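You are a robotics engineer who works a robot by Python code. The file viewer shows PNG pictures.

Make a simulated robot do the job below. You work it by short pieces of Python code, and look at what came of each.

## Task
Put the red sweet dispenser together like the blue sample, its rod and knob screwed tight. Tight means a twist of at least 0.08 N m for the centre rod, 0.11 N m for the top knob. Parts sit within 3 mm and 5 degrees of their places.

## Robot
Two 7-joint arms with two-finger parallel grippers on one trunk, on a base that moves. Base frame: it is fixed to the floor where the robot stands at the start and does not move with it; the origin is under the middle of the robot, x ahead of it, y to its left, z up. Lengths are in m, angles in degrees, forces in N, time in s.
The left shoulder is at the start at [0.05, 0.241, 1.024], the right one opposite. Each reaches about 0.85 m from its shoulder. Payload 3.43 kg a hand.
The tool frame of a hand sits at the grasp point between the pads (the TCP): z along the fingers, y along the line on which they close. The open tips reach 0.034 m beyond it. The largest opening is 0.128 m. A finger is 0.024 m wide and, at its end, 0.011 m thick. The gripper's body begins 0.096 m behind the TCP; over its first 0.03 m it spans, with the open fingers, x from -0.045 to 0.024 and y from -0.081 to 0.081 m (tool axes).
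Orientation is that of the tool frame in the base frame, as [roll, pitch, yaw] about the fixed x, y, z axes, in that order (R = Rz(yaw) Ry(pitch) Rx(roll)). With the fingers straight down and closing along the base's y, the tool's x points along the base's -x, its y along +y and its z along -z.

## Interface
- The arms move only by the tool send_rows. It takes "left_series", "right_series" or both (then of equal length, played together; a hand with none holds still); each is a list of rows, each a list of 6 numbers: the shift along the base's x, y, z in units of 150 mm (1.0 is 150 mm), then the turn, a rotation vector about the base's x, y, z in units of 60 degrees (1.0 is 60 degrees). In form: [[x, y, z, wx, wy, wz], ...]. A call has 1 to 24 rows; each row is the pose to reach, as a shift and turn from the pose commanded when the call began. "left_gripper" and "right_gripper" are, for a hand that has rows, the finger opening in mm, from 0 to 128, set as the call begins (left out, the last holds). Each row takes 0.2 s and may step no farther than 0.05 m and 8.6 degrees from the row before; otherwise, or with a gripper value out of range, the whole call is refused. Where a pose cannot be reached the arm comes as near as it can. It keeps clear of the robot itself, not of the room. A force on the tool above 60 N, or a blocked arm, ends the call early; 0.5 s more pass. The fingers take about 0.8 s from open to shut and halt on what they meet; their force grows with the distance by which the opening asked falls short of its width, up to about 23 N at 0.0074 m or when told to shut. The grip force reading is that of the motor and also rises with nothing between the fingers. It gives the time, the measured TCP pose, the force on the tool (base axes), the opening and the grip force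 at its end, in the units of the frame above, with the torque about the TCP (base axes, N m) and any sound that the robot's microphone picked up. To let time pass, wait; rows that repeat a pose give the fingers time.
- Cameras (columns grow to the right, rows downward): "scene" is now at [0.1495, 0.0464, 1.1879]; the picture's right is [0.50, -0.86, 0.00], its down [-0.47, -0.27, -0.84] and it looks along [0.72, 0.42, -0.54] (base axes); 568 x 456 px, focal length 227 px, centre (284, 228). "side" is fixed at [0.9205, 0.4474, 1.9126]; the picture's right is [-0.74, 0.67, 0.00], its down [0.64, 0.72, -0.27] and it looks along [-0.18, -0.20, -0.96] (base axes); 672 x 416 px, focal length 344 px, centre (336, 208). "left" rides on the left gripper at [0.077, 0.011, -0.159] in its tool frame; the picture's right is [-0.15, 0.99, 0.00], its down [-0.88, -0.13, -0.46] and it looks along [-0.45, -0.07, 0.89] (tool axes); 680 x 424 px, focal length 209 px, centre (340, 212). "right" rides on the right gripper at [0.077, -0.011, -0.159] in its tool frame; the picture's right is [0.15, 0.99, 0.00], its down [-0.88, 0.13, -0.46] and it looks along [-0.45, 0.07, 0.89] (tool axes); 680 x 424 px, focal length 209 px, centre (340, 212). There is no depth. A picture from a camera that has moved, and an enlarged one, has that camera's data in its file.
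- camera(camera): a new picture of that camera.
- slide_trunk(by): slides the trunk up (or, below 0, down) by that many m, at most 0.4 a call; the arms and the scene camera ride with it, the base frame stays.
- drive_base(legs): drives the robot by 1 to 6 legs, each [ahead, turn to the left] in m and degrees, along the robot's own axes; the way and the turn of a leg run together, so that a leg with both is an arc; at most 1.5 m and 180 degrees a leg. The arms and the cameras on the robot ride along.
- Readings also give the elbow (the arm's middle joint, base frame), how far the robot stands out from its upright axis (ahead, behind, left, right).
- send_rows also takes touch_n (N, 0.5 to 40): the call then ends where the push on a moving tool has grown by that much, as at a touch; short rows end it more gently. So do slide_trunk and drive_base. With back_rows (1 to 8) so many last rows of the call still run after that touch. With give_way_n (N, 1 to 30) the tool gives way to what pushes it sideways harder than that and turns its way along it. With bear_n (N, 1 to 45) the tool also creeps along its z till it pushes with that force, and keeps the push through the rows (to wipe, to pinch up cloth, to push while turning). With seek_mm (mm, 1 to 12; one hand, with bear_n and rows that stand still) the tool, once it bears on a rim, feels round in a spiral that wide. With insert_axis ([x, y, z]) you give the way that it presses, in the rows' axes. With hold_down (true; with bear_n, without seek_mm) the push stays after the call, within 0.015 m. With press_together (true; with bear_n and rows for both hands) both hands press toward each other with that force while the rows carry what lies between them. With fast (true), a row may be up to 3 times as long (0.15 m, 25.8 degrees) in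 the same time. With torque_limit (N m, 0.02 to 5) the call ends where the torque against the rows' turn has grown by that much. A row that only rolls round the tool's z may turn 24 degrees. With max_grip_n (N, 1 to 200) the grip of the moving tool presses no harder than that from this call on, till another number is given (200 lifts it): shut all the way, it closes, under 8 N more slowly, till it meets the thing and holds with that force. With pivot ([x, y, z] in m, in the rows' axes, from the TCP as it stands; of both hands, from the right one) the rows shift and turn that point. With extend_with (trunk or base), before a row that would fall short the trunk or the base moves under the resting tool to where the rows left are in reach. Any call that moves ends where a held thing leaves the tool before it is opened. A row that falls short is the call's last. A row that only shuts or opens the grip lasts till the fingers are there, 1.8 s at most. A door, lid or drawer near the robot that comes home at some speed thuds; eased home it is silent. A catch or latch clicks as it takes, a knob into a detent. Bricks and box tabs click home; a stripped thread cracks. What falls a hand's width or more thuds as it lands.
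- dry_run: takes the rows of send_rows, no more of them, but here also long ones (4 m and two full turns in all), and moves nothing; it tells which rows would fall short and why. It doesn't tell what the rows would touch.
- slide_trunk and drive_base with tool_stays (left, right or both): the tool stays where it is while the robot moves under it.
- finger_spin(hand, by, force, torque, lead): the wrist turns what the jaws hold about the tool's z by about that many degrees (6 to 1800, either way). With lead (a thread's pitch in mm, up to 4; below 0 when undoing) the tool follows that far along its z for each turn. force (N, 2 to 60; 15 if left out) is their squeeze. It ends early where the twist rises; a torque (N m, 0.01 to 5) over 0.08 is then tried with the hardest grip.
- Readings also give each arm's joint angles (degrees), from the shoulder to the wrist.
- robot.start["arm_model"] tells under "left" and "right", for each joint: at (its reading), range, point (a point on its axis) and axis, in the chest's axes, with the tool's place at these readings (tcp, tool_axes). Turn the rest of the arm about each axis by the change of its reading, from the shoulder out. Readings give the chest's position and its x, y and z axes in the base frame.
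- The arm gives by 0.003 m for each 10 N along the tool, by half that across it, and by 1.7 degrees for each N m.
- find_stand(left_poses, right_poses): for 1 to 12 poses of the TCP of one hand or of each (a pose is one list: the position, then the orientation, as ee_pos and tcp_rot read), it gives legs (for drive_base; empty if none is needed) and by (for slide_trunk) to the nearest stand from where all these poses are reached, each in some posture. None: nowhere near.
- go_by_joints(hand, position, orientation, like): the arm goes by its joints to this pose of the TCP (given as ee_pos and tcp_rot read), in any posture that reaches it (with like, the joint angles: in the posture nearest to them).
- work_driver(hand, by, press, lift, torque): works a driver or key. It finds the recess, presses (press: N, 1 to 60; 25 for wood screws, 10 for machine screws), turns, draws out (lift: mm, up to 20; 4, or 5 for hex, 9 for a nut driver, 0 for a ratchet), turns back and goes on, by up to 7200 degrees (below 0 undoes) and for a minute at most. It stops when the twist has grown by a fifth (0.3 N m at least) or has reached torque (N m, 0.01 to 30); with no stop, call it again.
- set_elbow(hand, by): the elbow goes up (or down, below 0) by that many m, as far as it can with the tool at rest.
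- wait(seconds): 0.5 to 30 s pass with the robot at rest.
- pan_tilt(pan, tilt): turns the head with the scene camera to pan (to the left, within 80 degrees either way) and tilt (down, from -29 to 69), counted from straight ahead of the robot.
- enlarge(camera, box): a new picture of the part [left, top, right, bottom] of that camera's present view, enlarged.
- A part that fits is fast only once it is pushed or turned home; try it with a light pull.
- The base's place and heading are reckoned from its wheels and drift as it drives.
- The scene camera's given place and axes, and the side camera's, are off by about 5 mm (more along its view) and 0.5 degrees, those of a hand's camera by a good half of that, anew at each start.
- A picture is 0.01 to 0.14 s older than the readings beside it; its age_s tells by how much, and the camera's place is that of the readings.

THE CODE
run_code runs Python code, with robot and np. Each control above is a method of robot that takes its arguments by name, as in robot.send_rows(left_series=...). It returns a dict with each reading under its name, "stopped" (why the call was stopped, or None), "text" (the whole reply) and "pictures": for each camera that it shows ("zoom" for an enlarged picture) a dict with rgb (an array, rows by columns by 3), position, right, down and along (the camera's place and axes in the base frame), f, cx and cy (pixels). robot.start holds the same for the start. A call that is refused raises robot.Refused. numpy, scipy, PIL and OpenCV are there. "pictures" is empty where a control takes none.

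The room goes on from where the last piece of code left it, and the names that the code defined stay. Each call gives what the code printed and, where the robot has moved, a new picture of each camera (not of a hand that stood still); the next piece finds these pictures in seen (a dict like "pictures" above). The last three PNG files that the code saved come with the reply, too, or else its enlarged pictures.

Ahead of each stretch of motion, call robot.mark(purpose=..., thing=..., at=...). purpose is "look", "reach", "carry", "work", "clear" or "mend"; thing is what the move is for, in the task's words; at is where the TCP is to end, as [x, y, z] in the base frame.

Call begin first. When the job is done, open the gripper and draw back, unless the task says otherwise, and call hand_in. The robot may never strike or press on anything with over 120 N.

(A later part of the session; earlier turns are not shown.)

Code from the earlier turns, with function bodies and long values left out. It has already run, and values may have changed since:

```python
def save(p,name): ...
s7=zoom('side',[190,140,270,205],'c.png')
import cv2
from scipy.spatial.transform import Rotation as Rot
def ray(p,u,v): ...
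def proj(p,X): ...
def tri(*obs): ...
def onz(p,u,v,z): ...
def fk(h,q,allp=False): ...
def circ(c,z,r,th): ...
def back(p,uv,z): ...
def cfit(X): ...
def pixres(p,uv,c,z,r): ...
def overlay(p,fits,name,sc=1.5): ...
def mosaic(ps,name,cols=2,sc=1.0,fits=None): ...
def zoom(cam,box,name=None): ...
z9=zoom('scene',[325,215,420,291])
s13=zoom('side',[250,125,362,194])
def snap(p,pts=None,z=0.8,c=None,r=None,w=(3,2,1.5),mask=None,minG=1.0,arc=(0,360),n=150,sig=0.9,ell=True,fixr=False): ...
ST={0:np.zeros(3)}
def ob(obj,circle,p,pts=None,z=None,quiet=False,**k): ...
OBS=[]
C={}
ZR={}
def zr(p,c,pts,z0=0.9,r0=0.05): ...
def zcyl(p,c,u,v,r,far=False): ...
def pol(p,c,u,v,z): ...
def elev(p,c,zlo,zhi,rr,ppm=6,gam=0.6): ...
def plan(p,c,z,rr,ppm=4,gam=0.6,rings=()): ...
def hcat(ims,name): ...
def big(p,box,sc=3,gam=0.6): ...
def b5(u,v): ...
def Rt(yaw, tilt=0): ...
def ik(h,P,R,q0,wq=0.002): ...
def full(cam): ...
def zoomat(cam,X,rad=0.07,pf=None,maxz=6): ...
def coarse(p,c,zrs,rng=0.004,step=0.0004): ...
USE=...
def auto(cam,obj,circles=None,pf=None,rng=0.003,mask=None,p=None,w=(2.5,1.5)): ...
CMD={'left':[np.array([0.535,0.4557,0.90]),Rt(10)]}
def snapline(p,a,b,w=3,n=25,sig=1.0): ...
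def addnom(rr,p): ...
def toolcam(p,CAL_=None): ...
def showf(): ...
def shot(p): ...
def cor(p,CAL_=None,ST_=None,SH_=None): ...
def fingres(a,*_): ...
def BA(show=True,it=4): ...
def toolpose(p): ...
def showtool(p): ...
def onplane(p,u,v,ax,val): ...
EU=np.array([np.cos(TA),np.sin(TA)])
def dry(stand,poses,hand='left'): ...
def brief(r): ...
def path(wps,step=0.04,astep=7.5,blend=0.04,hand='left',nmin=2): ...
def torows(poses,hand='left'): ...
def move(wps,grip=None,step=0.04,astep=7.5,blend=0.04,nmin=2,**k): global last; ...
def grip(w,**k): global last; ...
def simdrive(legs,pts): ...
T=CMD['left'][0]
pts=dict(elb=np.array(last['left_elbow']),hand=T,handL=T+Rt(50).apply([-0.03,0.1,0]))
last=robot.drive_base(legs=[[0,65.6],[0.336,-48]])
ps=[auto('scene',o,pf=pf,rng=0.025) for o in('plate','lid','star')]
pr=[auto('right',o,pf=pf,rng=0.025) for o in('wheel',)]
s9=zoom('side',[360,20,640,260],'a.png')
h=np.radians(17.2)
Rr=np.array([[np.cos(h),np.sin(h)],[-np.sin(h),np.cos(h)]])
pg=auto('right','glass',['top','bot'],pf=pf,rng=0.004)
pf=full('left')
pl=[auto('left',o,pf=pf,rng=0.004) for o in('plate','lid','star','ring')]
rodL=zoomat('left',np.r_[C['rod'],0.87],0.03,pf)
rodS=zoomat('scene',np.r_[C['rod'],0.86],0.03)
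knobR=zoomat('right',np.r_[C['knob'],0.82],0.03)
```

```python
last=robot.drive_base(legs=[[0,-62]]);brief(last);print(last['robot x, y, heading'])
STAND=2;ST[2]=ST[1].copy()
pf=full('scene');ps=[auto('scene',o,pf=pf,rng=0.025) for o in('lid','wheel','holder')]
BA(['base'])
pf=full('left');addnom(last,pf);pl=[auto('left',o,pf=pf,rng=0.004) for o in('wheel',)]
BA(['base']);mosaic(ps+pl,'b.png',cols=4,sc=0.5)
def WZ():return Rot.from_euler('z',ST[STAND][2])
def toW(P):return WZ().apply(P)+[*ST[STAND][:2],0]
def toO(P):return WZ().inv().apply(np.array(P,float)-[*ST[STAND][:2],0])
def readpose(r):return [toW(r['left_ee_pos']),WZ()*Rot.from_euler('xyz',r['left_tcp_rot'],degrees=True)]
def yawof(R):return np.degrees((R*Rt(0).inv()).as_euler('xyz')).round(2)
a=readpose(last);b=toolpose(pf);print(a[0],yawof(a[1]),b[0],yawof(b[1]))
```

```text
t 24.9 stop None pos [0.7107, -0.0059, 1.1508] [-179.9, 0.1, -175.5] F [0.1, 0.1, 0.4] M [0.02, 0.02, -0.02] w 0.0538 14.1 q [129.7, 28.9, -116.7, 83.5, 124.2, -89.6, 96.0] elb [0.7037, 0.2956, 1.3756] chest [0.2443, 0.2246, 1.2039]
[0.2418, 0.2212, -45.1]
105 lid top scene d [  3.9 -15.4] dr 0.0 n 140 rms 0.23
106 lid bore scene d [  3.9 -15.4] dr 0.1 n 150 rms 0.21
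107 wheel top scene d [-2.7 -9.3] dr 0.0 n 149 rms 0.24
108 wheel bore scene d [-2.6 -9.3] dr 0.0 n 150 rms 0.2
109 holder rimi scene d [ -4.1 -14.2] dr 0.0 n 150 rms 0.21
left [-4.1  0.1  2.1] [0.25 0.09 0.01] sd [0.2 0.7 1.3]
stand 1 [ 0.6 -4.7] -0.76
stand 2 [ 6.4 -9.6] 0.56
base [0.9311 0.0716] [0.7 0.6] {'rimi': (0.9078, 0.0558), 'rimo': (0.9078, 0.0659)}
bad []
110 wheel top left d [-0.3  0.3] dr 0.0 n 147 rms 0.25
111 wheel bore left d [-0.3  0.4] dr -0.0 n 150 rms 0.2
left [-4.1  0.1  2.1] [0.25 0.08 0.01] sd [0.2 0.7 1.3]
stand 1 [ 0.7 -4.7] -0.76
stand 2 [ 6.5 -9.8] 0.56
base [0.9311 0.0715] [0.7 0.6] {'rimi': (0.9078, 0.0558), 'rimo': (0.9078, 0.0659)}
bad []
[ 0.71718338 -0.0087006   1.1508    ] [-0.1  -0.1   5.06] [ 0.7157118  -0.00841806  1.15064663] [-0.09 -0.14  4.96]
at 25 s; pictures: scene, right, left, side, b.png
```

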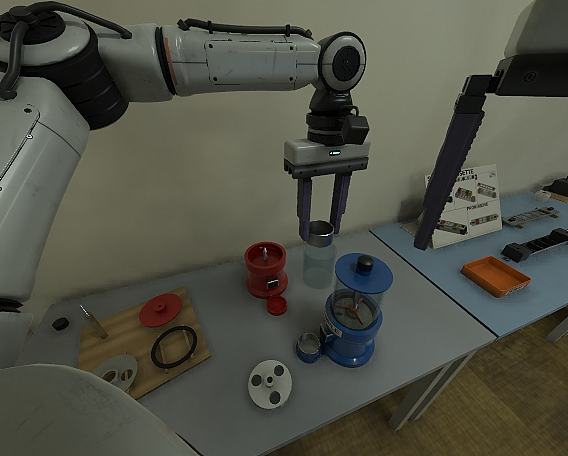

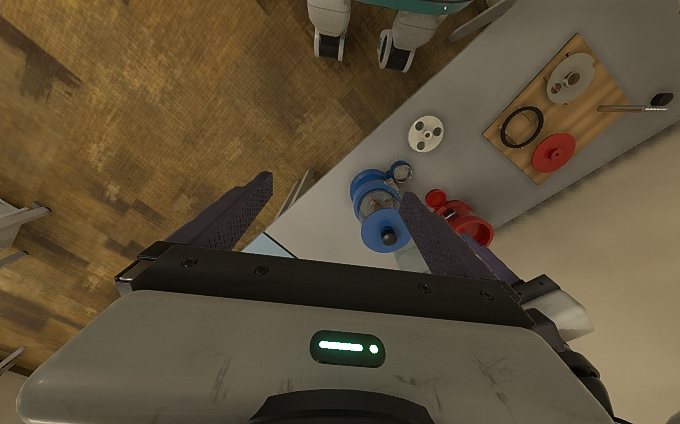

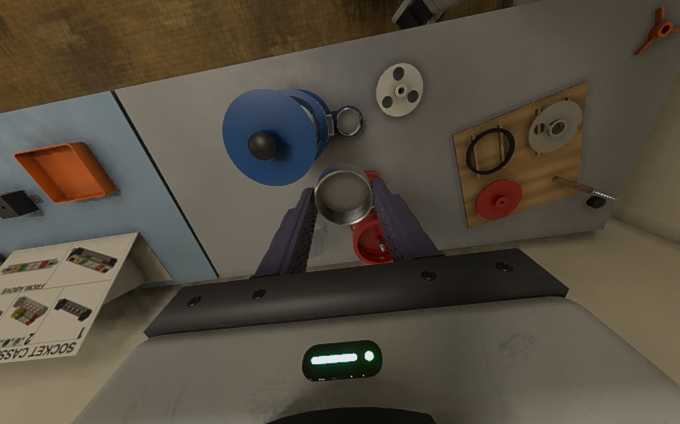

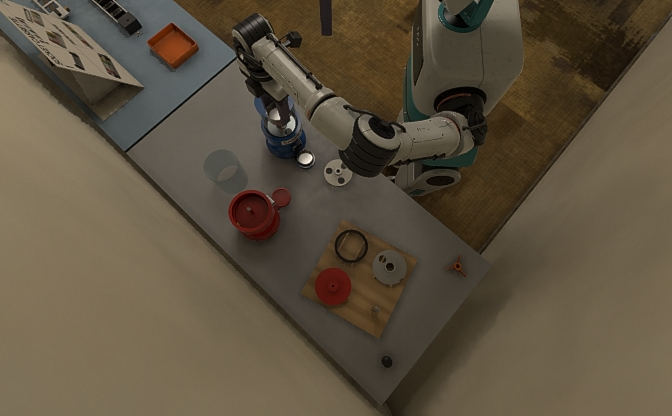

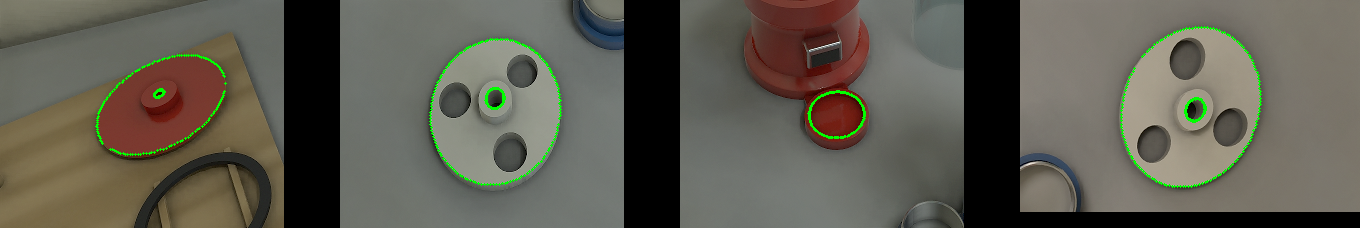

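```python
pl=[auto('left',o,pf=pf,rng=0.003) for o in('plate','lid','ring','blue')];auto('scene','base');BA(['base','holder'])
CMD['left']=list(toolpose(pf))
def torows(poses,hand='left'):
    P,R=CMD[hand];W=WZ().inv();return [[float(x) for x in np.r_[W.apply(p-P)/.15,W.apply(np.degrees((r*R.inv()).as_rotvec()))/60]] for p,r in poses]
def move(wps,grip=None,step=0.04,astep=7.5,blend=0.04,nmin=2,**k):
    global last
    poses=path(wps,step,astep,blend,nmin=nmin)
    for i in range(0,len(poses),24):
        ch=poses[i:i+24];a=dict(left_series=torows(ch),**k)
        if grip is not None:a['left_gripper']=grip
        last=robot.send_rows(**a);brief(last)
        if last['stopped']:
            CMD['left']=readpose(last);break
        CMD['left']=[ch[-1][0].copy(),ch[-1][1]]
    return last
def mark(purpose,thing,P):robot.mark(purpose=purpose,thing=thing,at=[round(float(x),4) for x in toO(P)])
def held(pf,zt,r,off=(0,0),rng=0.003,p=None,**k):
    P,R=toolpose(pf);X=P+R.apply([off[0],off[1],zt]);p=p or zoomat('left',X,r+0.008,pf)
    c=coarse(p,X[:2],[(X[2],r)],rng,0.0003);f=snap(p,None,X[2],c=c,r=r,ell=False,**{'w':(4,2.5,1.5),**k})
    o=cor(p)['position'];Xc=o+(np.r_[f['c'],X[2]]-o)*r/f['r']
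    f['tool']=R.inv().apply(np.r_[f['c'],X[2]]-P);f['tool_r']=R.inv().apply(Xc-P)
    print('held at given depth',(f['tool']*1e3).round(2),'by size',(f['tool_r']*1e3).round(2),'r',round(f['r'],5),'n',f['n'],'rms',round(f['rms'],2));return f
f=held(pf,0.019,ZR['cup','rimi'][1]);cupoff=f['tool']
R=Rt(5.8);T=np.r_[C['holder'],0]-R.apply([cupoff[0],cupoff[1],0])
mark('carry','cup to its holder on the red base',T+[0,0,0.832])
move([(T+[-0.008,0.005,1.12],R),(T+[-0.003,0,0.92],R),(T+[0,0,0.850],R)],blend=0.06)
pf=full('left');addnom(last,pf);pl=[auto('left','wheel',pf=pf)];BA(['holder']);showtool(pf)
f=held(pf,0.019,ZR['cup','rimi'][1]);zl=zoomat('left',np.r_[C['holder'],0.80],0.05,pf);zs=zoomat('scene',np.r_[C['holder'],0.81],0.05)
mosaic([zl,zs],'a.png')
```

```text
112 plate top left d [ 0.3 -0.1] dr -0.0 n 143 rms 0.23
113 plate bore left d [ 0.2 -0.1] dr 0.0 n 150 rms 0.21
114 lid top left d [ 0.4 -0.1] dr 0.0 n 142 rms 0.23
115 lid bore left d [ 0.3 -0.1] dr 0.0 n 150 rms 0.16
116 ring out left d [ 0.1 -0. ] dr -0.1 n 150 rms 0.22
117 ring in left d [ 0.1 -0.3] dr -0.1 n 144 rms 0.26
118 blue lid left d [-0.6 -0.1] dr -0.0 n 129 rms 0.27
119 base rimo scene d [-0.1 -0. ] dr 0.0 n 150 rms 0.19
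120 base rimi scene d [-0.1 -0. ] dr -0.0 n 150 rms 0.22
left [-4.1  0.2  2.2] [0.26 0.08 0.01] sd [0.2 0.7 1.3]
stand 1 [ 0.7 -4.7] -0.76
stand 2 [  6.7 -10. ] 0.58
base [0.9311 0.0714] [0.6 0.6] {'rimi': (0.9078, 0.0558), 'rimo': (0.9078, 0.0659)}
holder [0.8247 0.0601] [0.6 0.5] {'rimi': (0.7928, 0.0283)}
bad []
held at given depth [ 0.07 -0.17 19.  ] by size [-0.15 -0.2  19.51] r 0.02542 n 150 rms 0.24
t 27.8 stop None pos [0.8196, 0.0613, 0.8496] [179.9, -0.1, -174.6] F [0.1, 0.3, -0.7] M [-0.03, 0.0, 0.03] w 0.0538 14.5 q [96.8, 41.6, -123.7, 81.5, 100.5, -62.3, 86.4] elb [0.7592, 0.3221, 1.2216] chest [0.2444, 0.2247, 1.2038]
   > left joints allow a turn about the tool's z of: [260.0, -90.0]
wheel top fail index 0 is out of bounds for axis 1 with size 0
wheel bore fail index 0 is out of bounds for axis 1 with size 0
left [-4.1  0.2  2.2] [0.26 0.08 0.01] sd [0.2 0.7 1.3]
stand 1 [ 0.7 -4.7] -0.76
stand 2 [  6.7 -10. ] 0.58
holder [0.8247 0.0601] [0.6 0.5] {'rimi': (0.7928, 0.0283)}
bad []
tool [0.8247 0.0603 0.8503] minus cmd [-0.1  0.   0.3] [0.09 0.08 0.16]
held at given depth [ 0.07 -0.15 19.  ] by size [-0.18 -0.18 19.57] r 0.02541 n 148 rms 0.28
at 28 s; pictures: scene, left, side, a.png
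```

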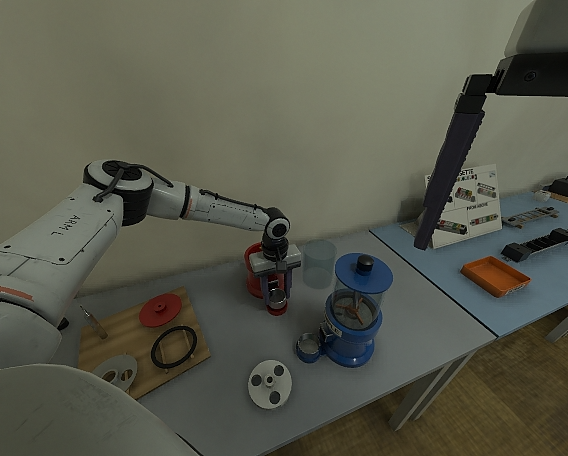

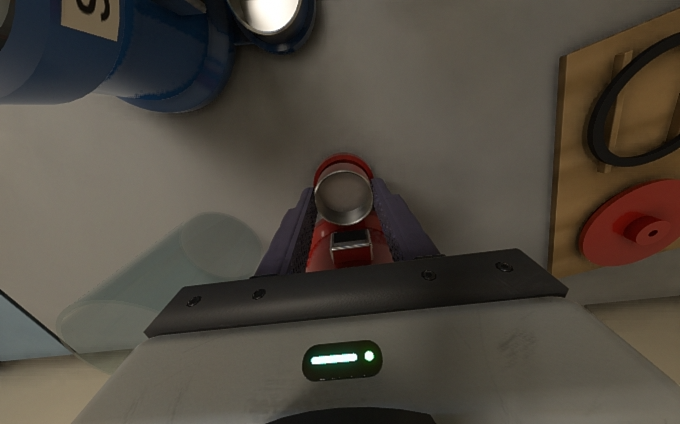

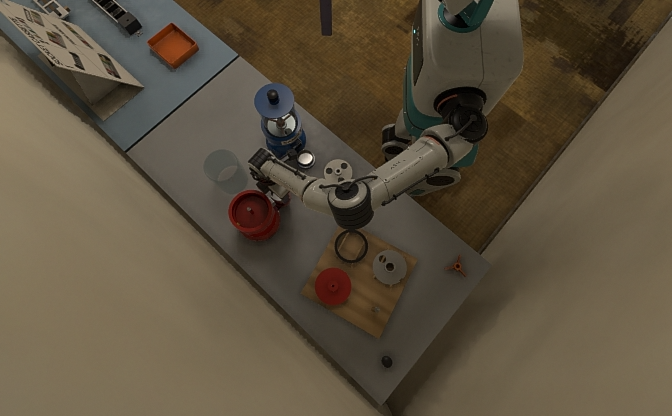

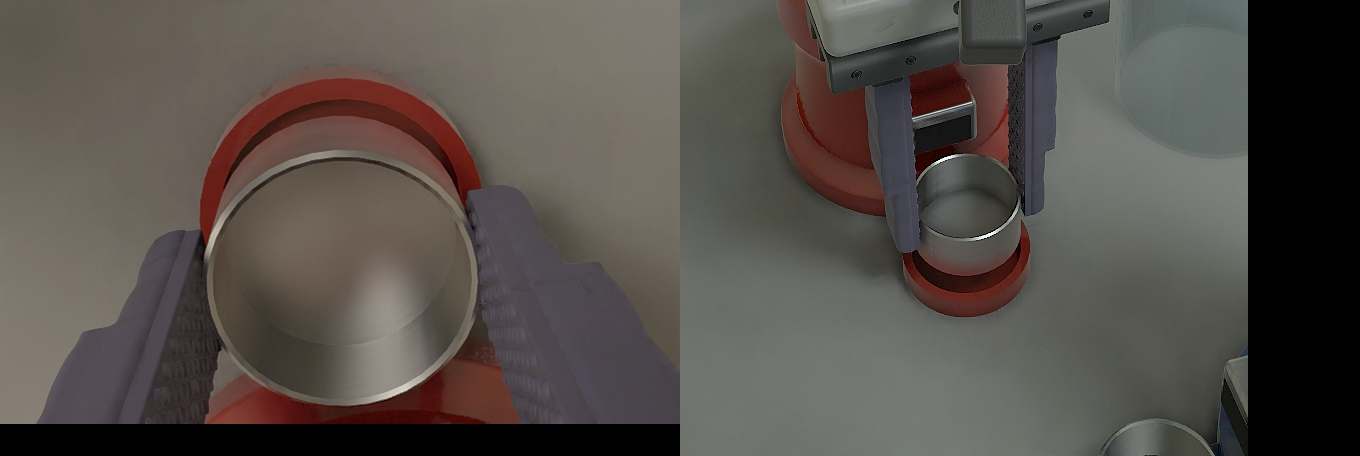

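```python
def arcfit(p,obj,k,arc,w=(5,3,1.5),**kw):
    z,r=ZR[obj,k];f=snap(p,None,z,c=C[obj],r=r,arc=arc,w=w,ell=False,fixr=True,**kw);f.update(obj=obj,circle=k);print(obj,k,'d',((f['c']-C[obj])*1e3).round(2),f['n'],round(f['rms'],2));return f
f=arcfit(zl,'holder','rimi',(125,245))
print('blue cup',tri((cor(z9),462,249),(cor(s13),331,193)))
d=f['c']-C['holder']
if np.linalg.norm(d)<0.001:
    T=CMD['left'][0]+[d[0],d[1],0]
    move([([T[0],T[1],0.8305],None)],step=0.003,touch_n=4)
zl=zoomat('left',np.r_[C['holder'],0.80],0.05);zs=zoomat('scene',np.r_[C['holder'],0.81],0.05);showtool(zl)
mosaic([zl,zs],'a.png')
```

```text
holder rimi d [0.1  0.74] 150 0.22
blue cup (array([0.6725, 0.0102, 0.8137]), [0.0003, 0.0003])
t 29.7 stop None pos [0.8199, 0.0617, 0.8319] [179.9, 0.0, -174.6] F [-0.5, 0.5, 1.6] M [0.03, 0.03, 0.0] w 0.0538 13.2 q [94.5, 41.0, -123.6, 80.1, 99.7, -60.6, 86.2] elb [0.7554, 0.3203, 1.2137] chest [0.2441, 0.2248, 1.2038]
   > left joints allow a turn about the tool's z of: [250.0, -90.0]
tool [0.8257 0.0612 0.8327] minus cmd [0.8 0.2 2.2] [0.1  0.04 0.14]
at 30 s; pictures: scene, left, side, a.png
```

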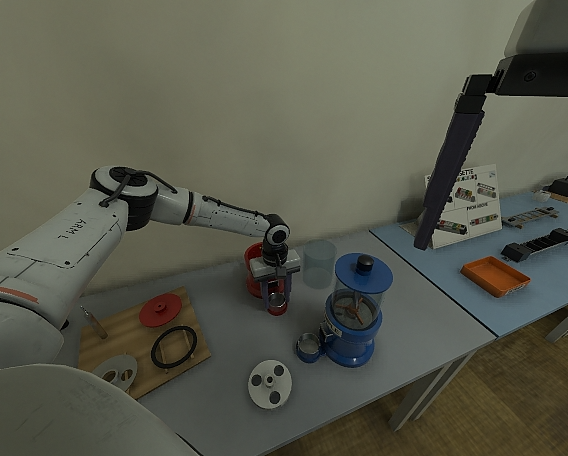

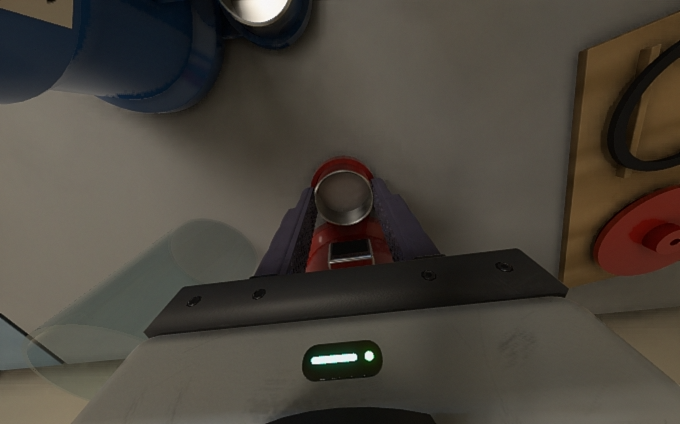

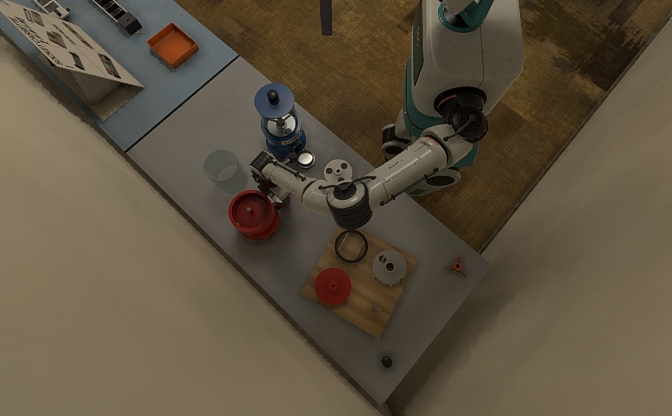

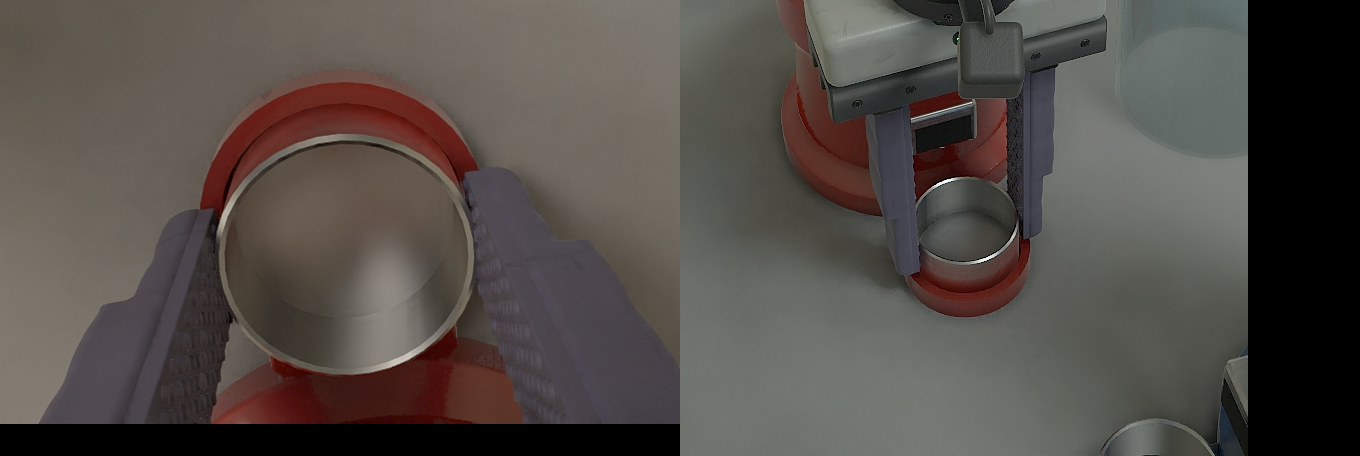

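```python
T=CMD['left'][0].copy()
mark('clear','cup',[T[0]-0.005,T[1],0.90])
grip(68)
W=C['wheel']
move([([T[0]-0.003,T[1],0.875],None)])
mark('reach','white dosing wheel',[W[0],W[1],0.828])
move([([0.79,0.085,0.90],Rt(0)),([W[0],W[1],0.90],Rt(-30)),([W[0],W[1],0.8285],Rt(-30))],grip=44)
pf=full('left');addnom(last,pf);p=auto('left','wheel',['bore','hub'],pf=pf);p2=auto('left','wheel',['top'],pf=pf);BA(['wheel']);P,R=showtool(pf);print('wheel-tool',(C['wheel']-P[:2])*1e3)
mosaic([p,p2],'a.png')
```

```text
t 30.7 stop None pos [0.8187, 0.0633, 0.8293] [179.9, 0.0, -174.6] F [0.4, -0.6, 0.1] M [-0.01, -0.02, 0.03] w 0.0679 0.0 q [94.2, 40.9, -123.6, 79.9, 99.6, -60.4, 86.2] elb [0.7582, 0.3194, 1.2113] chest [0.2444, 0.2247, 1.2037]
   > left_mean force: [-0.26, 0.44, 0.99]
   > right_mean force: [0.14, -0.15, -0.09]
   > left joints allow a turn about the tool's z of: [250.0, -90.0]
t 31.6 stop None pos [0.8177, 0.0628, 0.8754] [-180.0, 0.0, -174.6] F [0.5, -0.2, 0.7] M [0.03, -0.01, -0.03] w 0.0679 0.1 q [99.4, 43.5, -121.9, 84.4, 100.0, -65.6, 87.5] elb [0.7608, 0.331, 1.2308] chest [0.2444, 0.2248, 1.2037]
   > left joints allow a turn about the tool's z of: [260.0, -90.0]
t 33.9 stop None pos [0.6143, 0.125, 0.8274] [180.0, -0.2, 149.6] F [0.0, 0.1, 0.6] M [-0.01, 0.0, 0.0] w 0.0439 0.0 q [94.7, 45.6, -125.7, 124.9, 73.2, -61.9, 97.2] elb [0.7601, 0.3411, 1.2091] chest [0.2444, 0.2235, 1.201]
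   > left joints allow a turn about the tool's z of: [270.0, -80.0]
121 wheel bore left d [0.1 0.7] dr 0.0 n 137 rms 0.27
122 wheel hub left d [0.1 0.7] dr -0.0 n 141 rms 0.29
123 wheel top left d [0.1 0.7] dr -0.1 n 117 rms 0.29
left [-4.1  0.2  2.2] [0.26 0.08 0.03] sd [0.2 0.7 1.3]
stand 1 [ 1.  -4.7] -0.76
stand 2 [  6.6 -10.4] 0.58
wheel [0.6189 0.1216] [0.4 0.3] {'bore': (0.8038, 0.0068), 'hub': (0.8038, 0.0125), 'top': (0.7907, 0.0495)}
bad []
tool [0.6189 0.1216 0.8275] minus cmd [-0.1  0.1 -1. ] [ 0.17  0.27 -0.  ]
wheel-tool [ 0.03254938 -0.06262625]
at 34 s; pictures: scene, left, side, a.png
```

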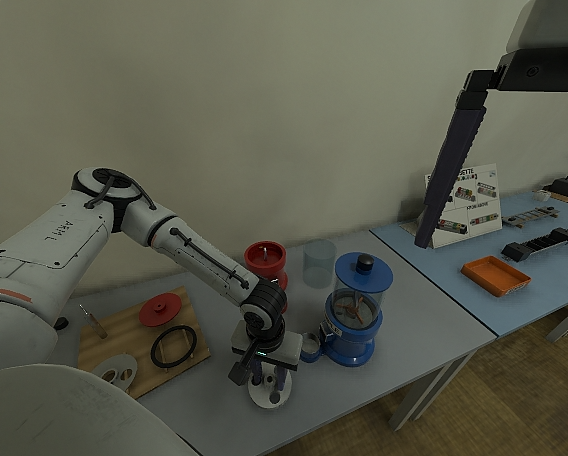

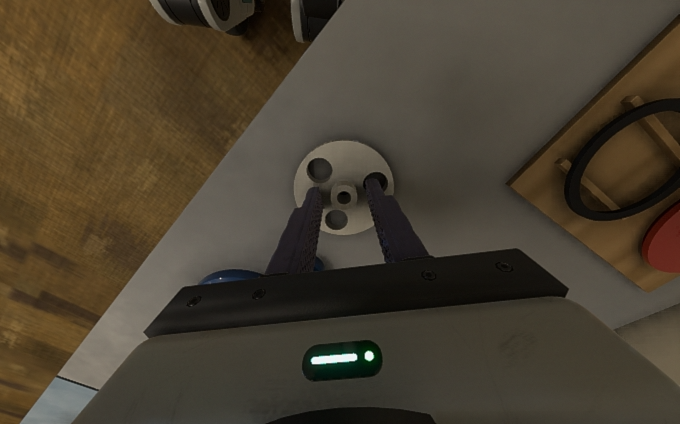

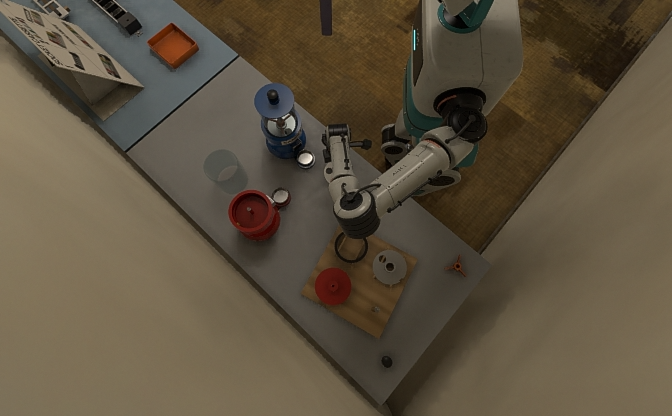

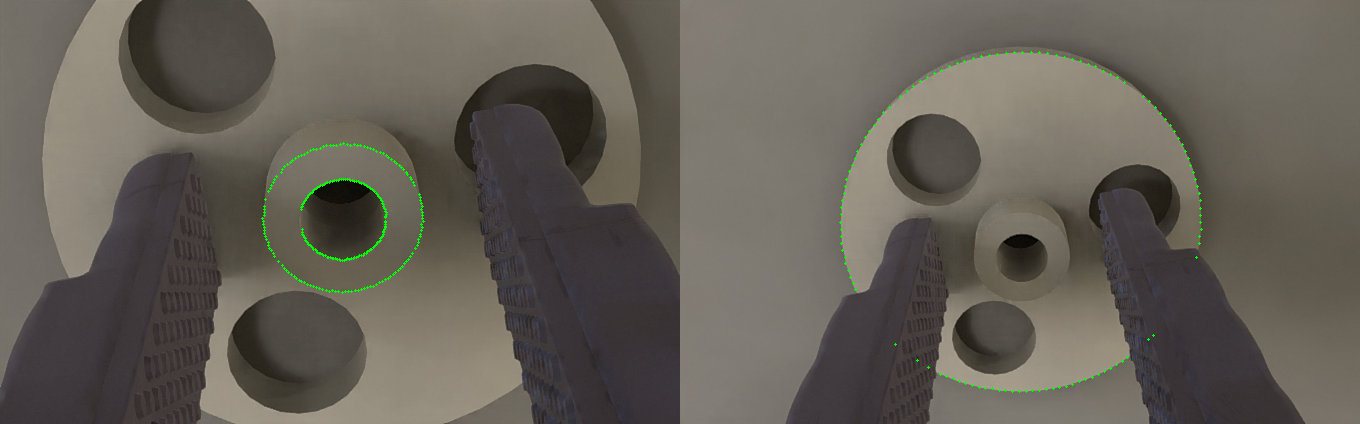

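```python
grip(0,max_grip_n=200)
B=C['base'].copy()
if 0.02<last['left_grip_width']<0.027:
    mark('carry','white dosing wheel onto the post',[B[0],B[1],0.928])
    move([([W[0],W[1],0.90],None),([0.80,0.10,1.008],Rt(-55)),([B[0],B[1],1.008],Rt(-62.1)),([B[0],B[1],0.989],None)])
    pf=full('left');addnom(last,pf);showtool(pf)
    f=held(pf,0.0237,ZR['wheel','bore'][1]);f2=held(pf,0.0368,ZR['wheel','top'][1])
    zl=zoomat('left',np.r_[B,0.908],0.075,pf);zs=zoomat('scene',np.r_[B,0.93],0.075)
    mosaic([f2['p'],zl,zs],'a.png',fits=[f,f2])
```

```text
t 34.8 stop None pos [0.6147, 0.125, 0.8272] [-180.0, -0.2, 149.5] F [0.0, -0.1, -0.3] M [-0.02, 0.02, 0.03] w 0.0241 23.1 q [94.6, 45.6, -125.7, 124.8, 73.3, -61.9, 97.1] elb [0.7601, 0.3411, 1.2091] chest [0.2444, 0.2236, 1.2009]
   > left_mean force: [0.14, 0.05, -0.04]
   > right_mean force: [0.0, 0.08, 0.16]
   > left joints allow a turn about the tool's z of: [270.0, -80.0]
t 37.9 stop None pos [0.9276, 0.0737, 0.9872] [-180.0, 0.3, 117.5] F [-0.2, 0.5, -0.6] M [-0.02, 0.0, -0.01] w 0.0241 23.0 q [103.1, 41.0, -112.9, 57.4, 106.0, -83.3, -3.7] elb [0.7538, 0.3183, 1.2512] chest [0.2443, 0.2239, 1.2039]
   > left joints allow a turn about the tool's z of: [170.0, -180.0]
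tool [0.9313 0.0735 0.9892] minus cmd [0.2 2.2 0.2] [-0.2  -0.14  0.25]
held at given depth [ 0.42 -0.19 23.7 ] by size [ 1.23 -0.11 21.75] r 0.00683 n 136 rms 0.33
held at given depth [ 0.29 -0.17 36.8 ] by size [ 0.48 -0.15 36.31] r 0.04961 n 110 rms 0.34
at 38 s; pictures: scene, left, side, a.png
```

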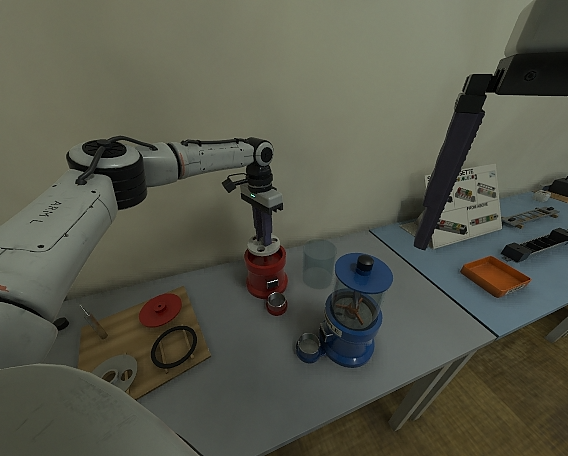

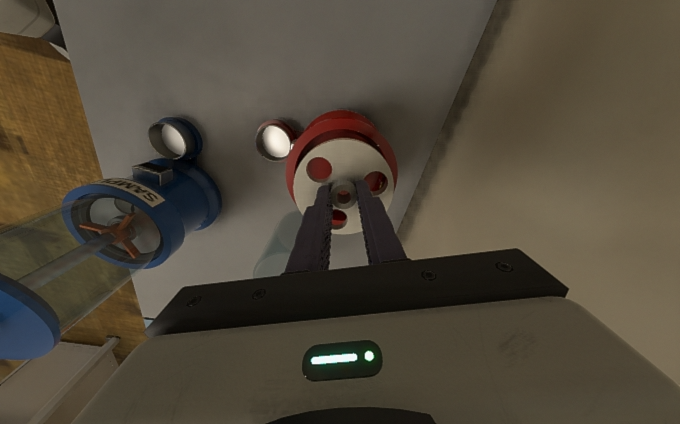

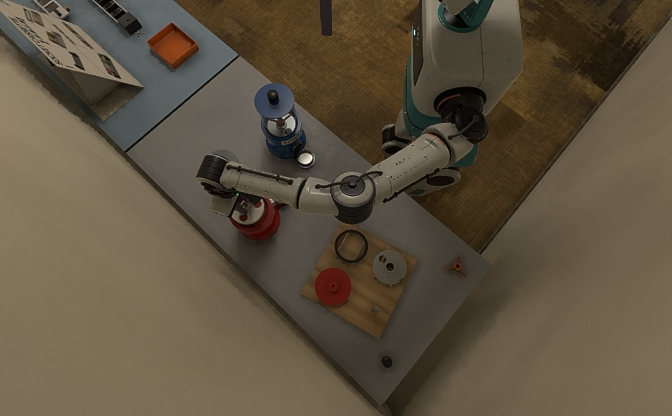

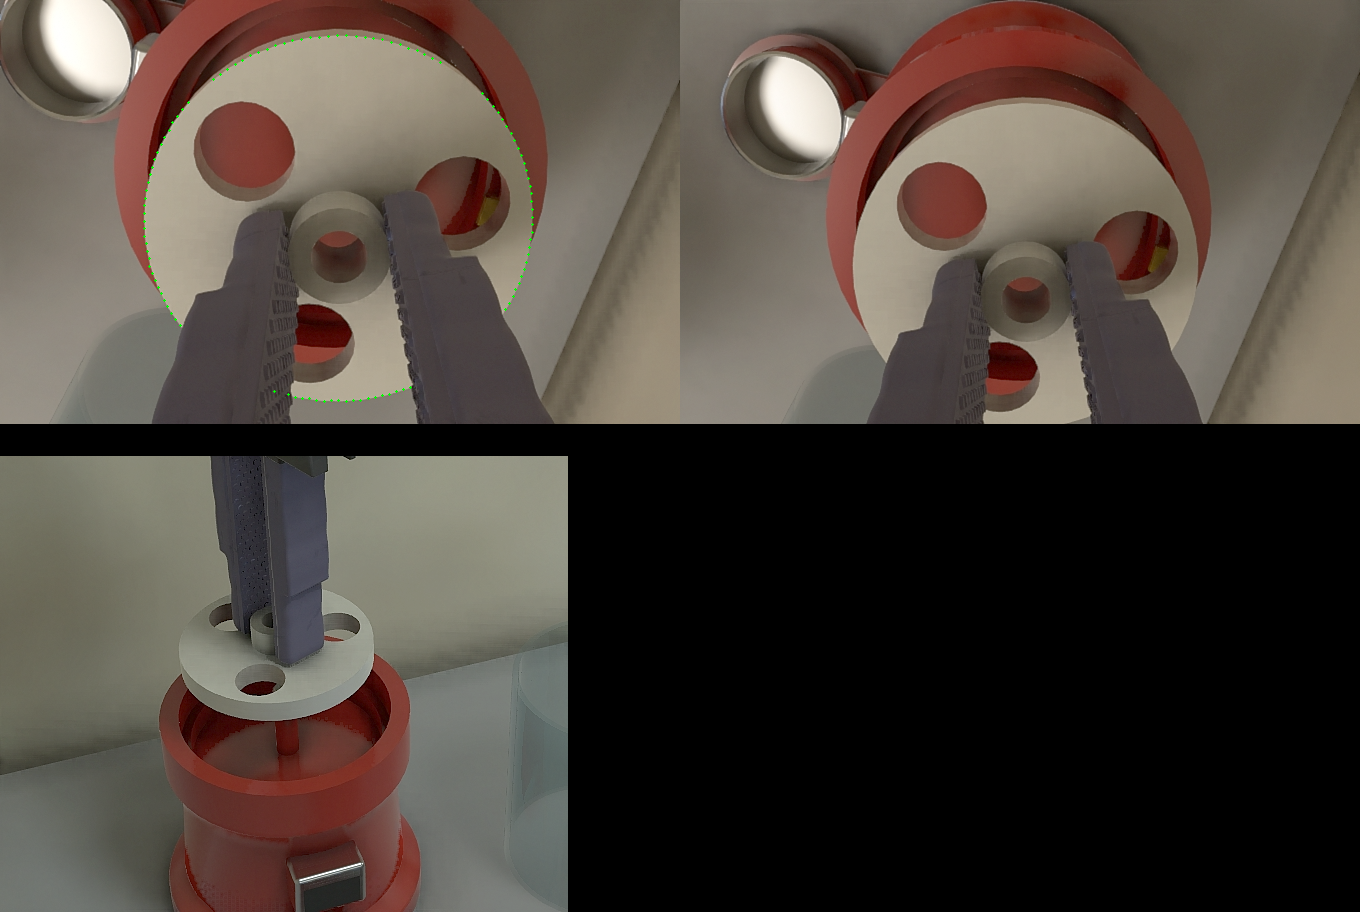

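```python
def baseobs(pf,half_o=95,half_i=60,p=None,obj='base',mask=None):
    p=p or zoomat('left',np.r_[C[obj],0.908],0.072,pf);a=np.degrees(np.arctan2(*(cor(p)['position'][:2]-C[obj])[::-1]))
    c=coarse(p,C[obj],[ZR[obj,'rimo']]+([ZR[obj,'rimi']] if half_i else []),0.003,0.0003);fs=[]
    for k,h in(('rimo',half_o),('rimi',half_i)):
        if not h:continue
        z,r=ZR[obj,k];f=snap(p,None,z,c=c,r=r,arc=(a-h,a+h),w=(3,2,1.5),ell=False,fixr=True,mask=mask);f.update(obj=obj,circle=k)
        print(len(OBS),k,'d',((f['c']-C[obj])*1e3).round(2),f['n'],round(f['rms'],2));OBS.append(f);fs.append(f)
    return p
baseobs(pf,p=zl)
BA(['base']);P,R=showtool(pf)
X=P+R.apply([0.0003,-0.00017,0.0475]);print('bore bottom - post',((X[:2]-C['base'])*1e3).round(2),X[2])
X=P+R.apply([0.0003,-0.00017,0.0368])
g=snap(zs,None,X[2],c=coarse(zs,X[:2],[(X[2],0.0495)],0.002),r=0.0495,ell=False);g2=arcfit(zs,'base','rimo',(70,270));print('scene: wheel - base',((g['c']-g2['c'])*1e3).round(2))
mosaic([zl,zs],'a.png',fits=OBS+[g,g2])
```

```text
124 rimo d [-0.9   0.53] 126 0.35
125 rimi d [-0.87  0.45] 144 0.27
left [-4.1  0.2  2.2] [0.26 0.08 0.02] sd [0.2 0.7 1.3]
stand 1 [ 0.8 -4.7] -0.76
stand 2 [  6.7 -10.3] 0.58
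base [0.9309 0.0714] [0.6 0.6] {'rimi': (0.9079, 0.0558), 'rimo': (0.9078, 0.0659)}
bad []
tool [0.932  0.0732 0.9891] minus cmd [0.9 1.9 0.1] [-0.21 -0.16  0.25]
bore bottom - post [0.92 1.75] 0.9416147321939762
base rimo d [0.51 0.12] 150 0.23
scene: wheel - base [0.94 1.93]
at 38 s; pictures: a.png
```

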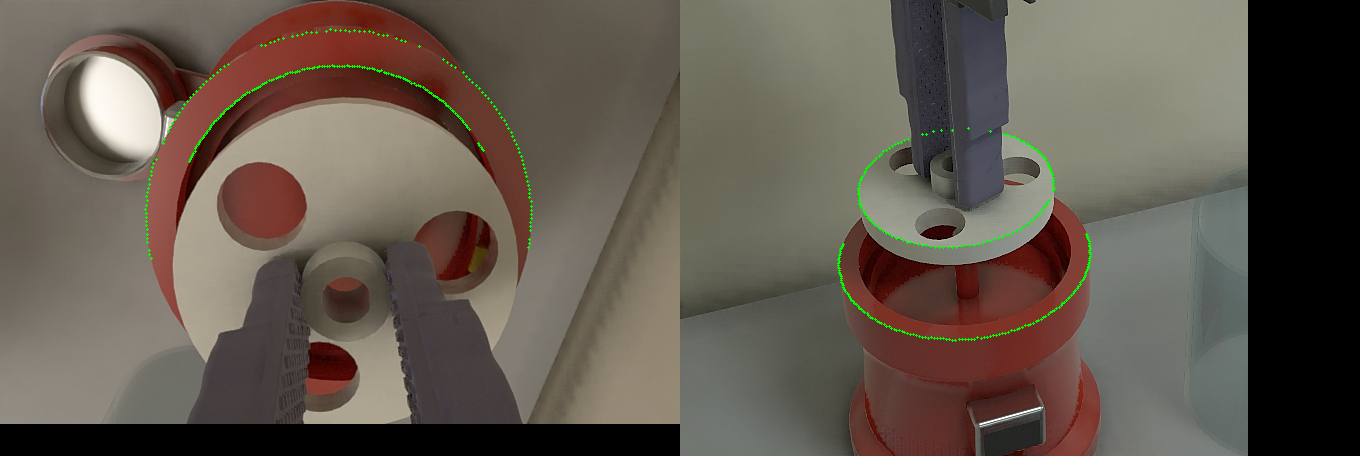

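```python
def rv(x,y,z=0):return Rot.from_rotvec(np.radians([x,y,z]))
def measure(off,**k):
    global pf,zl
    pf=full('left');addnom(last,pf);zl=baseobs(pf,**k);BA(False,it=3);P,R=showtool(pf);X=P+R.apply(off)
    d=X[:2]-C['base'];print('part - axis mm',(d*1e3).round(2),'part z',round(X[2],4));return d,X[2],P,R
def goal(off,z,Rwant=None):
    # commanded pose that brings the tool point off to the axis at height z, allowing for the present tracking error
    P,R=toolpose(pf);Rwant=Rwant or R;Pw=np.r_[C['base'],z]-Rwant.apply(off)
    return CMD['left'][0]+Pw-P,Rwant*R.inv()*CMD['left'][1]
off=np.array([0.0003,-0.00017,0.0475]);Rw=rv(0.2,0.1)*Rt(-62.1)
move([goal(off,0.924,Rw)],step=0.005,touch_n=4)
d,z,P,R=measure(off,half_i=50)
if np.linalg.norm(d)<0.0006 and not last['stopped']:
    move([goal(off,0.879)],step=0.005,touch_n=5)
    d,z,P,R=measure(off,half_o=90,half_i=70)
zs=zoomat('scene',np.r_[B,0.91],0.075);mosaic([zl,zs],'a.png')
```

```text
t 39.7 stop None pos [0.9247, 0.0694, 0.9709] [-179.9, -0.4, 117.1] F [-0.1, 0.1, -1.0] M [0.01, 0.02, 0.02] w 0.0241 22.9 q [100.8, 39.8, -112.6, 55.8, 105.8, -82.5, -4.4] elb [0.7541, 0.3113, 1.2442] chest [0.2443, 0.2239, 1.2039]
   > left joints allow a turn about the tool's z of: [160.0, -180.0]
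126 rimo d [-0.76 -0.12] 131 0.34
127 rimi d [-0.73 -0.23] 147 0.27
tool [0.9307 0.0698 0.9718] minus cmd [0.3 0.6 0.4] [ 0.04  0.03 -0.1 ]
part - axis mm [-0.51 -1.07] part z 0.9243
at 40 s; pictures: scene, left, side, a.png
```

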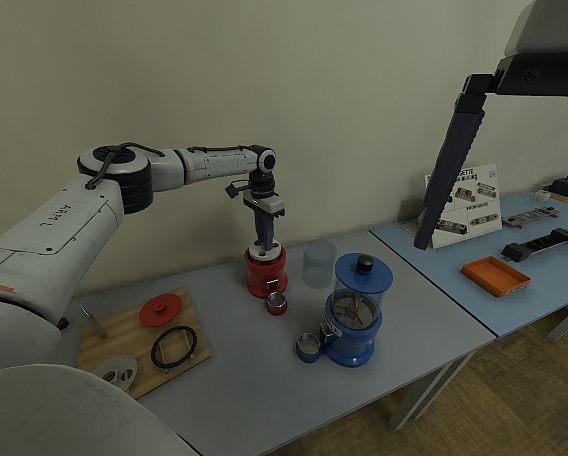

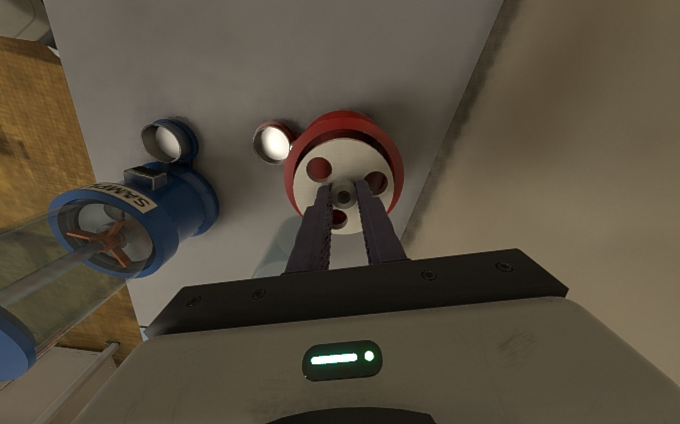

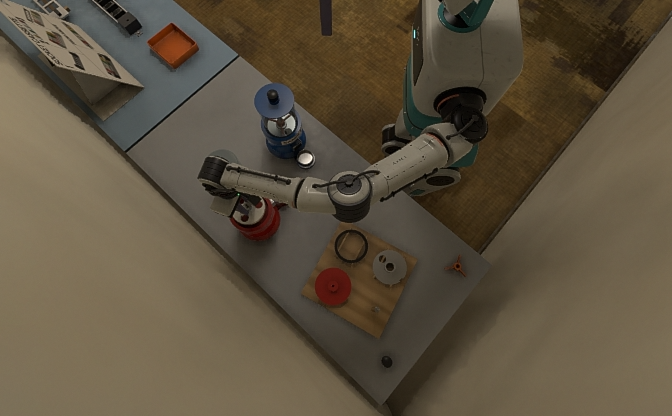

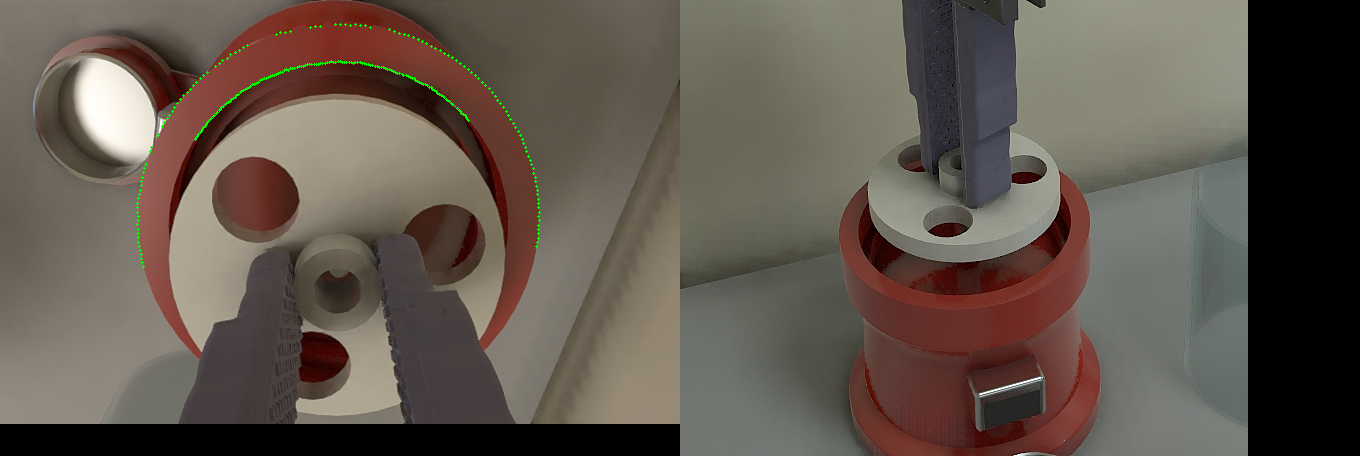

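```python
T=CMD['left'][0]+[-0.85*d[0],-0.85*d[1],0]
move([(T+[0,0,-0.002],None),(T+[0,0,0.8793-z],None)],step=0.004,touch_n=5,blend=0.0005)
d,z,P,R=measure(off,half_o=90,half_i=70)
zs=zoomat('scene',np.r_[B,0.91],0.075);mosaic([zl,zs],'a.png')
```

```text
t 42.8 stop None pos [0.9258, 0.0699, 0.9266] [-179.9, -0.4, 117.1] F [-0.2, -0.2, -1.3] M [0.0, -0.04, 0.0] w 0.0241 22.7 q [95.8, 39.8, -112.0, 55.5, 104.3, -78.1, -4.3] elb [0.7599, 0.3082, 1.2223] chest [0.2442, 0.2239, 1.2039]
   > left joints allow a turn about the tool's z of: [160.0, -180.0]
128 rimo d [-0.6 -0.6] 139 0.34
129 rimi d [-0.55 -0.63] 149 0.28
tool [0.9307 0.0712 0.9281] minus cmd [-0.1  1.1  1.7] [-0.04 -0.01 -0.15]
part - axis mm [-0.36  0.32] part z 0.8806
at 43 s; pictures: scene, left, side, a.png
```

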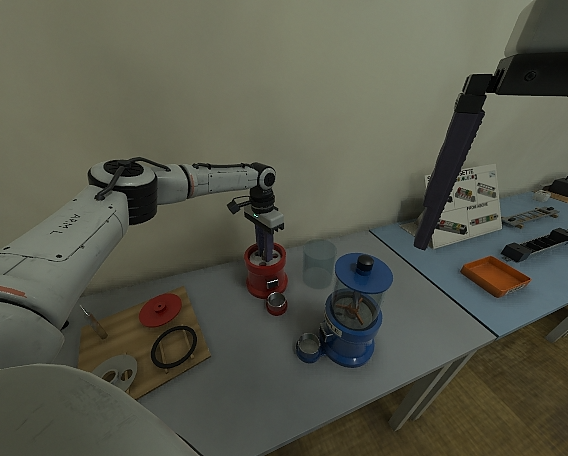

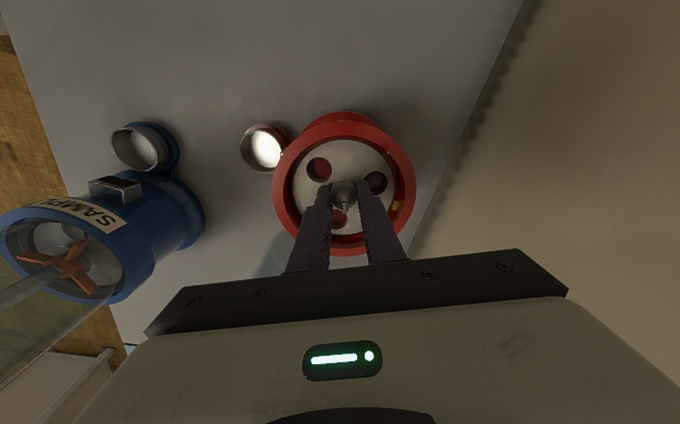

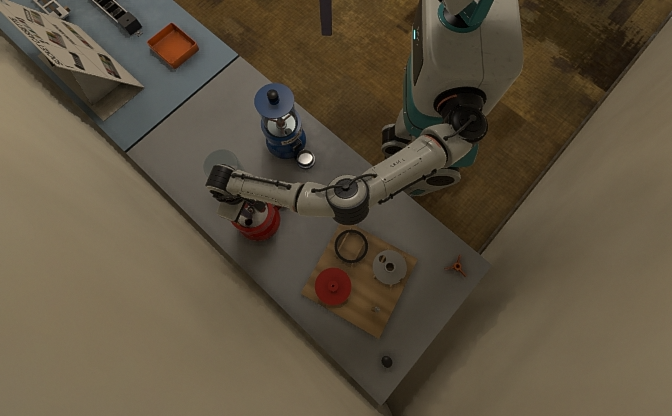

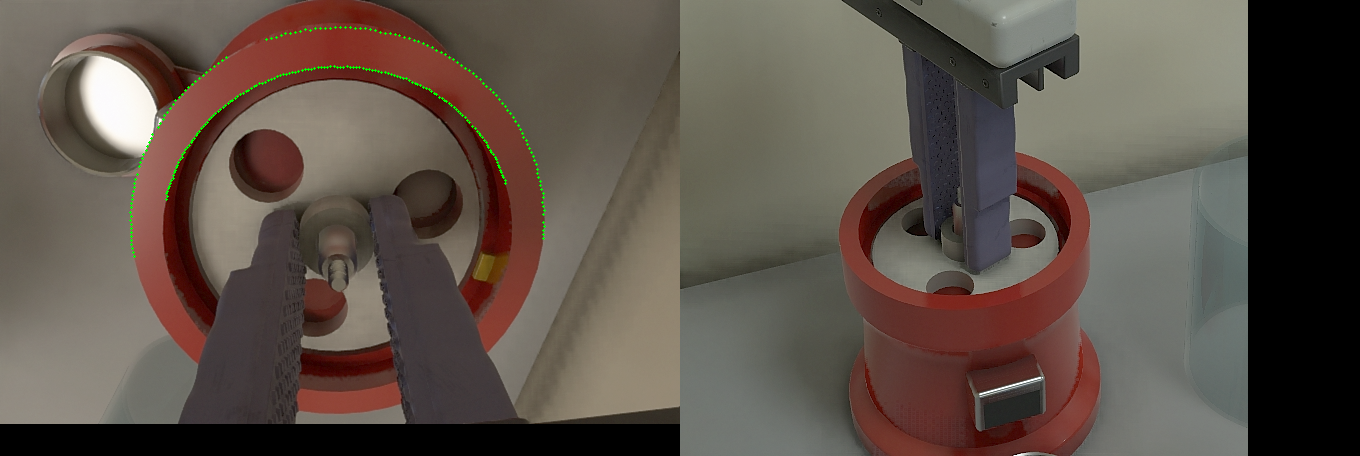

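```python
keyp=zoomat('left',np.r_[C['base']+0.05*EU,0.895],0.02,pf)
def plan2(p,c,z,ang,rr,ppm=20,gam=0.6):
    # rectified view, picture up = direction ang
    q=cor(p);s=np.arange(rr,-rr,-1e-3/ppm);Y,Xx=np.meshgrid(s,s);a=np.radians(ang)
    X=np.c_[c[0]+Xx.ravel()*np.cos(a)-Y.ravel()*np.sin(a),c[1]+Xx.ravel()*np.sin(a)+Y.ravel()*np.cos(a),np.full(Y.size,z)];uv=(proj(q,X)-.5).astype(np.float32).reshape(*Y.shape,2)
    im=cv2.remap(p['rgb'],uv[...,0],uv[...,1],cv2.INTER_CUBIC);im=(255*(im/255.)**gam).astype(np.uint8);m=int(round(rr*1e3*ppm))
    for i in range(-int(rr*200),int(rr*200)+1):
        for j in range(-int(rr*200),int(rr*200)+1):cv2.circle(im,(int(m+i*5*ppm),int(m+j*5*ppm)),2 if i==j==0 else 1,(0,255,255),-1)
    return im
k1=plan2(keyp,C['base']+0.05*EU,0.895,5.8,0.012)
T=CMD['left'][0].copy()
mark('clear','white dosing wheel',[T[0],T[1],0.985])
grip(42)
move([([T[0],T[1],0.985],None)],step=0.025)
PL=C['plate'].copy()
mark('reach','grey cover plate',[PL[0],PL[1],0.8345])
move([([0.90,0.14,0.99],Rt(-55)),([PL[0],PL[1],0.91],Rt(0)),([PL[0],PL[1],0.846],Rt(0))],grip=54)
pf=full('left');addnom(last,pf);p=auto('left','plate',['bore','hub'],pf=pf);p2=auto('left','plate',['top'],pf=pf);BA(['plate']);P,R=showtool(pf);print('plate-tool',(C['plate']-P[:2])*1e3)
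na=89.3;e=np.array([np.cos(np.radians(na)),np.sin(np.radians(na))]);np_=zoomat('left',np.r_[C['plate']+0.05*e,0.799],0.02,pf)
hcat([k1,plan2(np_,C['plate']+0.05*e,ZR['plate','top'][0],na,0.012)],'b.png')
zs=zoomat('scene',np.r_[B,0.91],0.075);mosaic([p2,zs],'a.png')
```

```text
t 43.7 stop None pos [0.9251, 0.0701, 0.925] [-179.9, -0.4, 117.1] F [0.5, 0.1, 0.2] M [-0.01, 0.0, 0.02] w 0.0423 0.0 q [95.7, 39.8, -112.0, 55.5, 104.3, -78.0, -4.3] elb [0.7582, 0.3106, 1.2207] chest [0.2444, 0.2239, 1.2038]
   > left_mean force: [0.1, 0.04, 1.19]
   > right_mean force: [-0.11, -0.15, -0.29]
   > left joints allow a turn about the tool's z of: [160.0, -180.0]
t 44.9 stop None pos [0.926, 0.0722, 0.9853] [-179.9, -0.3, 117.1] F [-0.4, 0.0, -0.2] M [0.01, 0.01, 0.02] w 0.0423 0.0 q [101.7, 40.1, -111.4, 55.9, 105.2, -84.2, -4.4] elb [0.7537, 0.3146, 1.2467] chest [0.2438, 0.2229, 1.205]
   > left joints allow a turn about the tool's z of: [160.0, -180.0]
t 48.6 stop None pos [0.7115, 0.4801, 0.8466] [179.8, -0.1, 179.4] F [0.6, -0.6, 0.4] M [0.01, 0.01, -0.01] w 0.0539 0.1 q [103.0, 133.2, -121.2, 125.9, 69.7, -78.4, 42.0] elb [0.4821, 0.6607, 1.1499] chest [0.2437, 0.2229, 1.2046]
   > left joints allow a turn about the tool's z of: [220.0, -140.0]
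130 plate bore left d [1.5 0.1] dr 0.1 n 147 rms 0.24
131 plate hub left d [1.4 0.1] dr 0.0 n 95 rms 0.34
132 plate top left d [1.5 0.1] dr 0.1 n 102 rms 0.3
left [-3.9  0.1  2.1] [0.26 0.04 0.09] sd [0.2 0.7 1.3]
stand 1 [ 1.1 -5.1] -0.76
stand 2 [  6.2 -10.7] 0.59
plate [0.7124 0.4759] [0.4 0.3] {'bore': (0.8076, 0.0135), 'hub': (0.8076, 0.0179), 'top': (0.799, 0.0547)}
bad []
tool [0.712  0.4754 0.8459] minus cmd [-0.3 -0.6 -0.1] [ 0.3   0.14 -0.08]
plate-tool [0.380462   0.47541265]
at 49 s; pictures: scene, left, side, b.png, a.png
```

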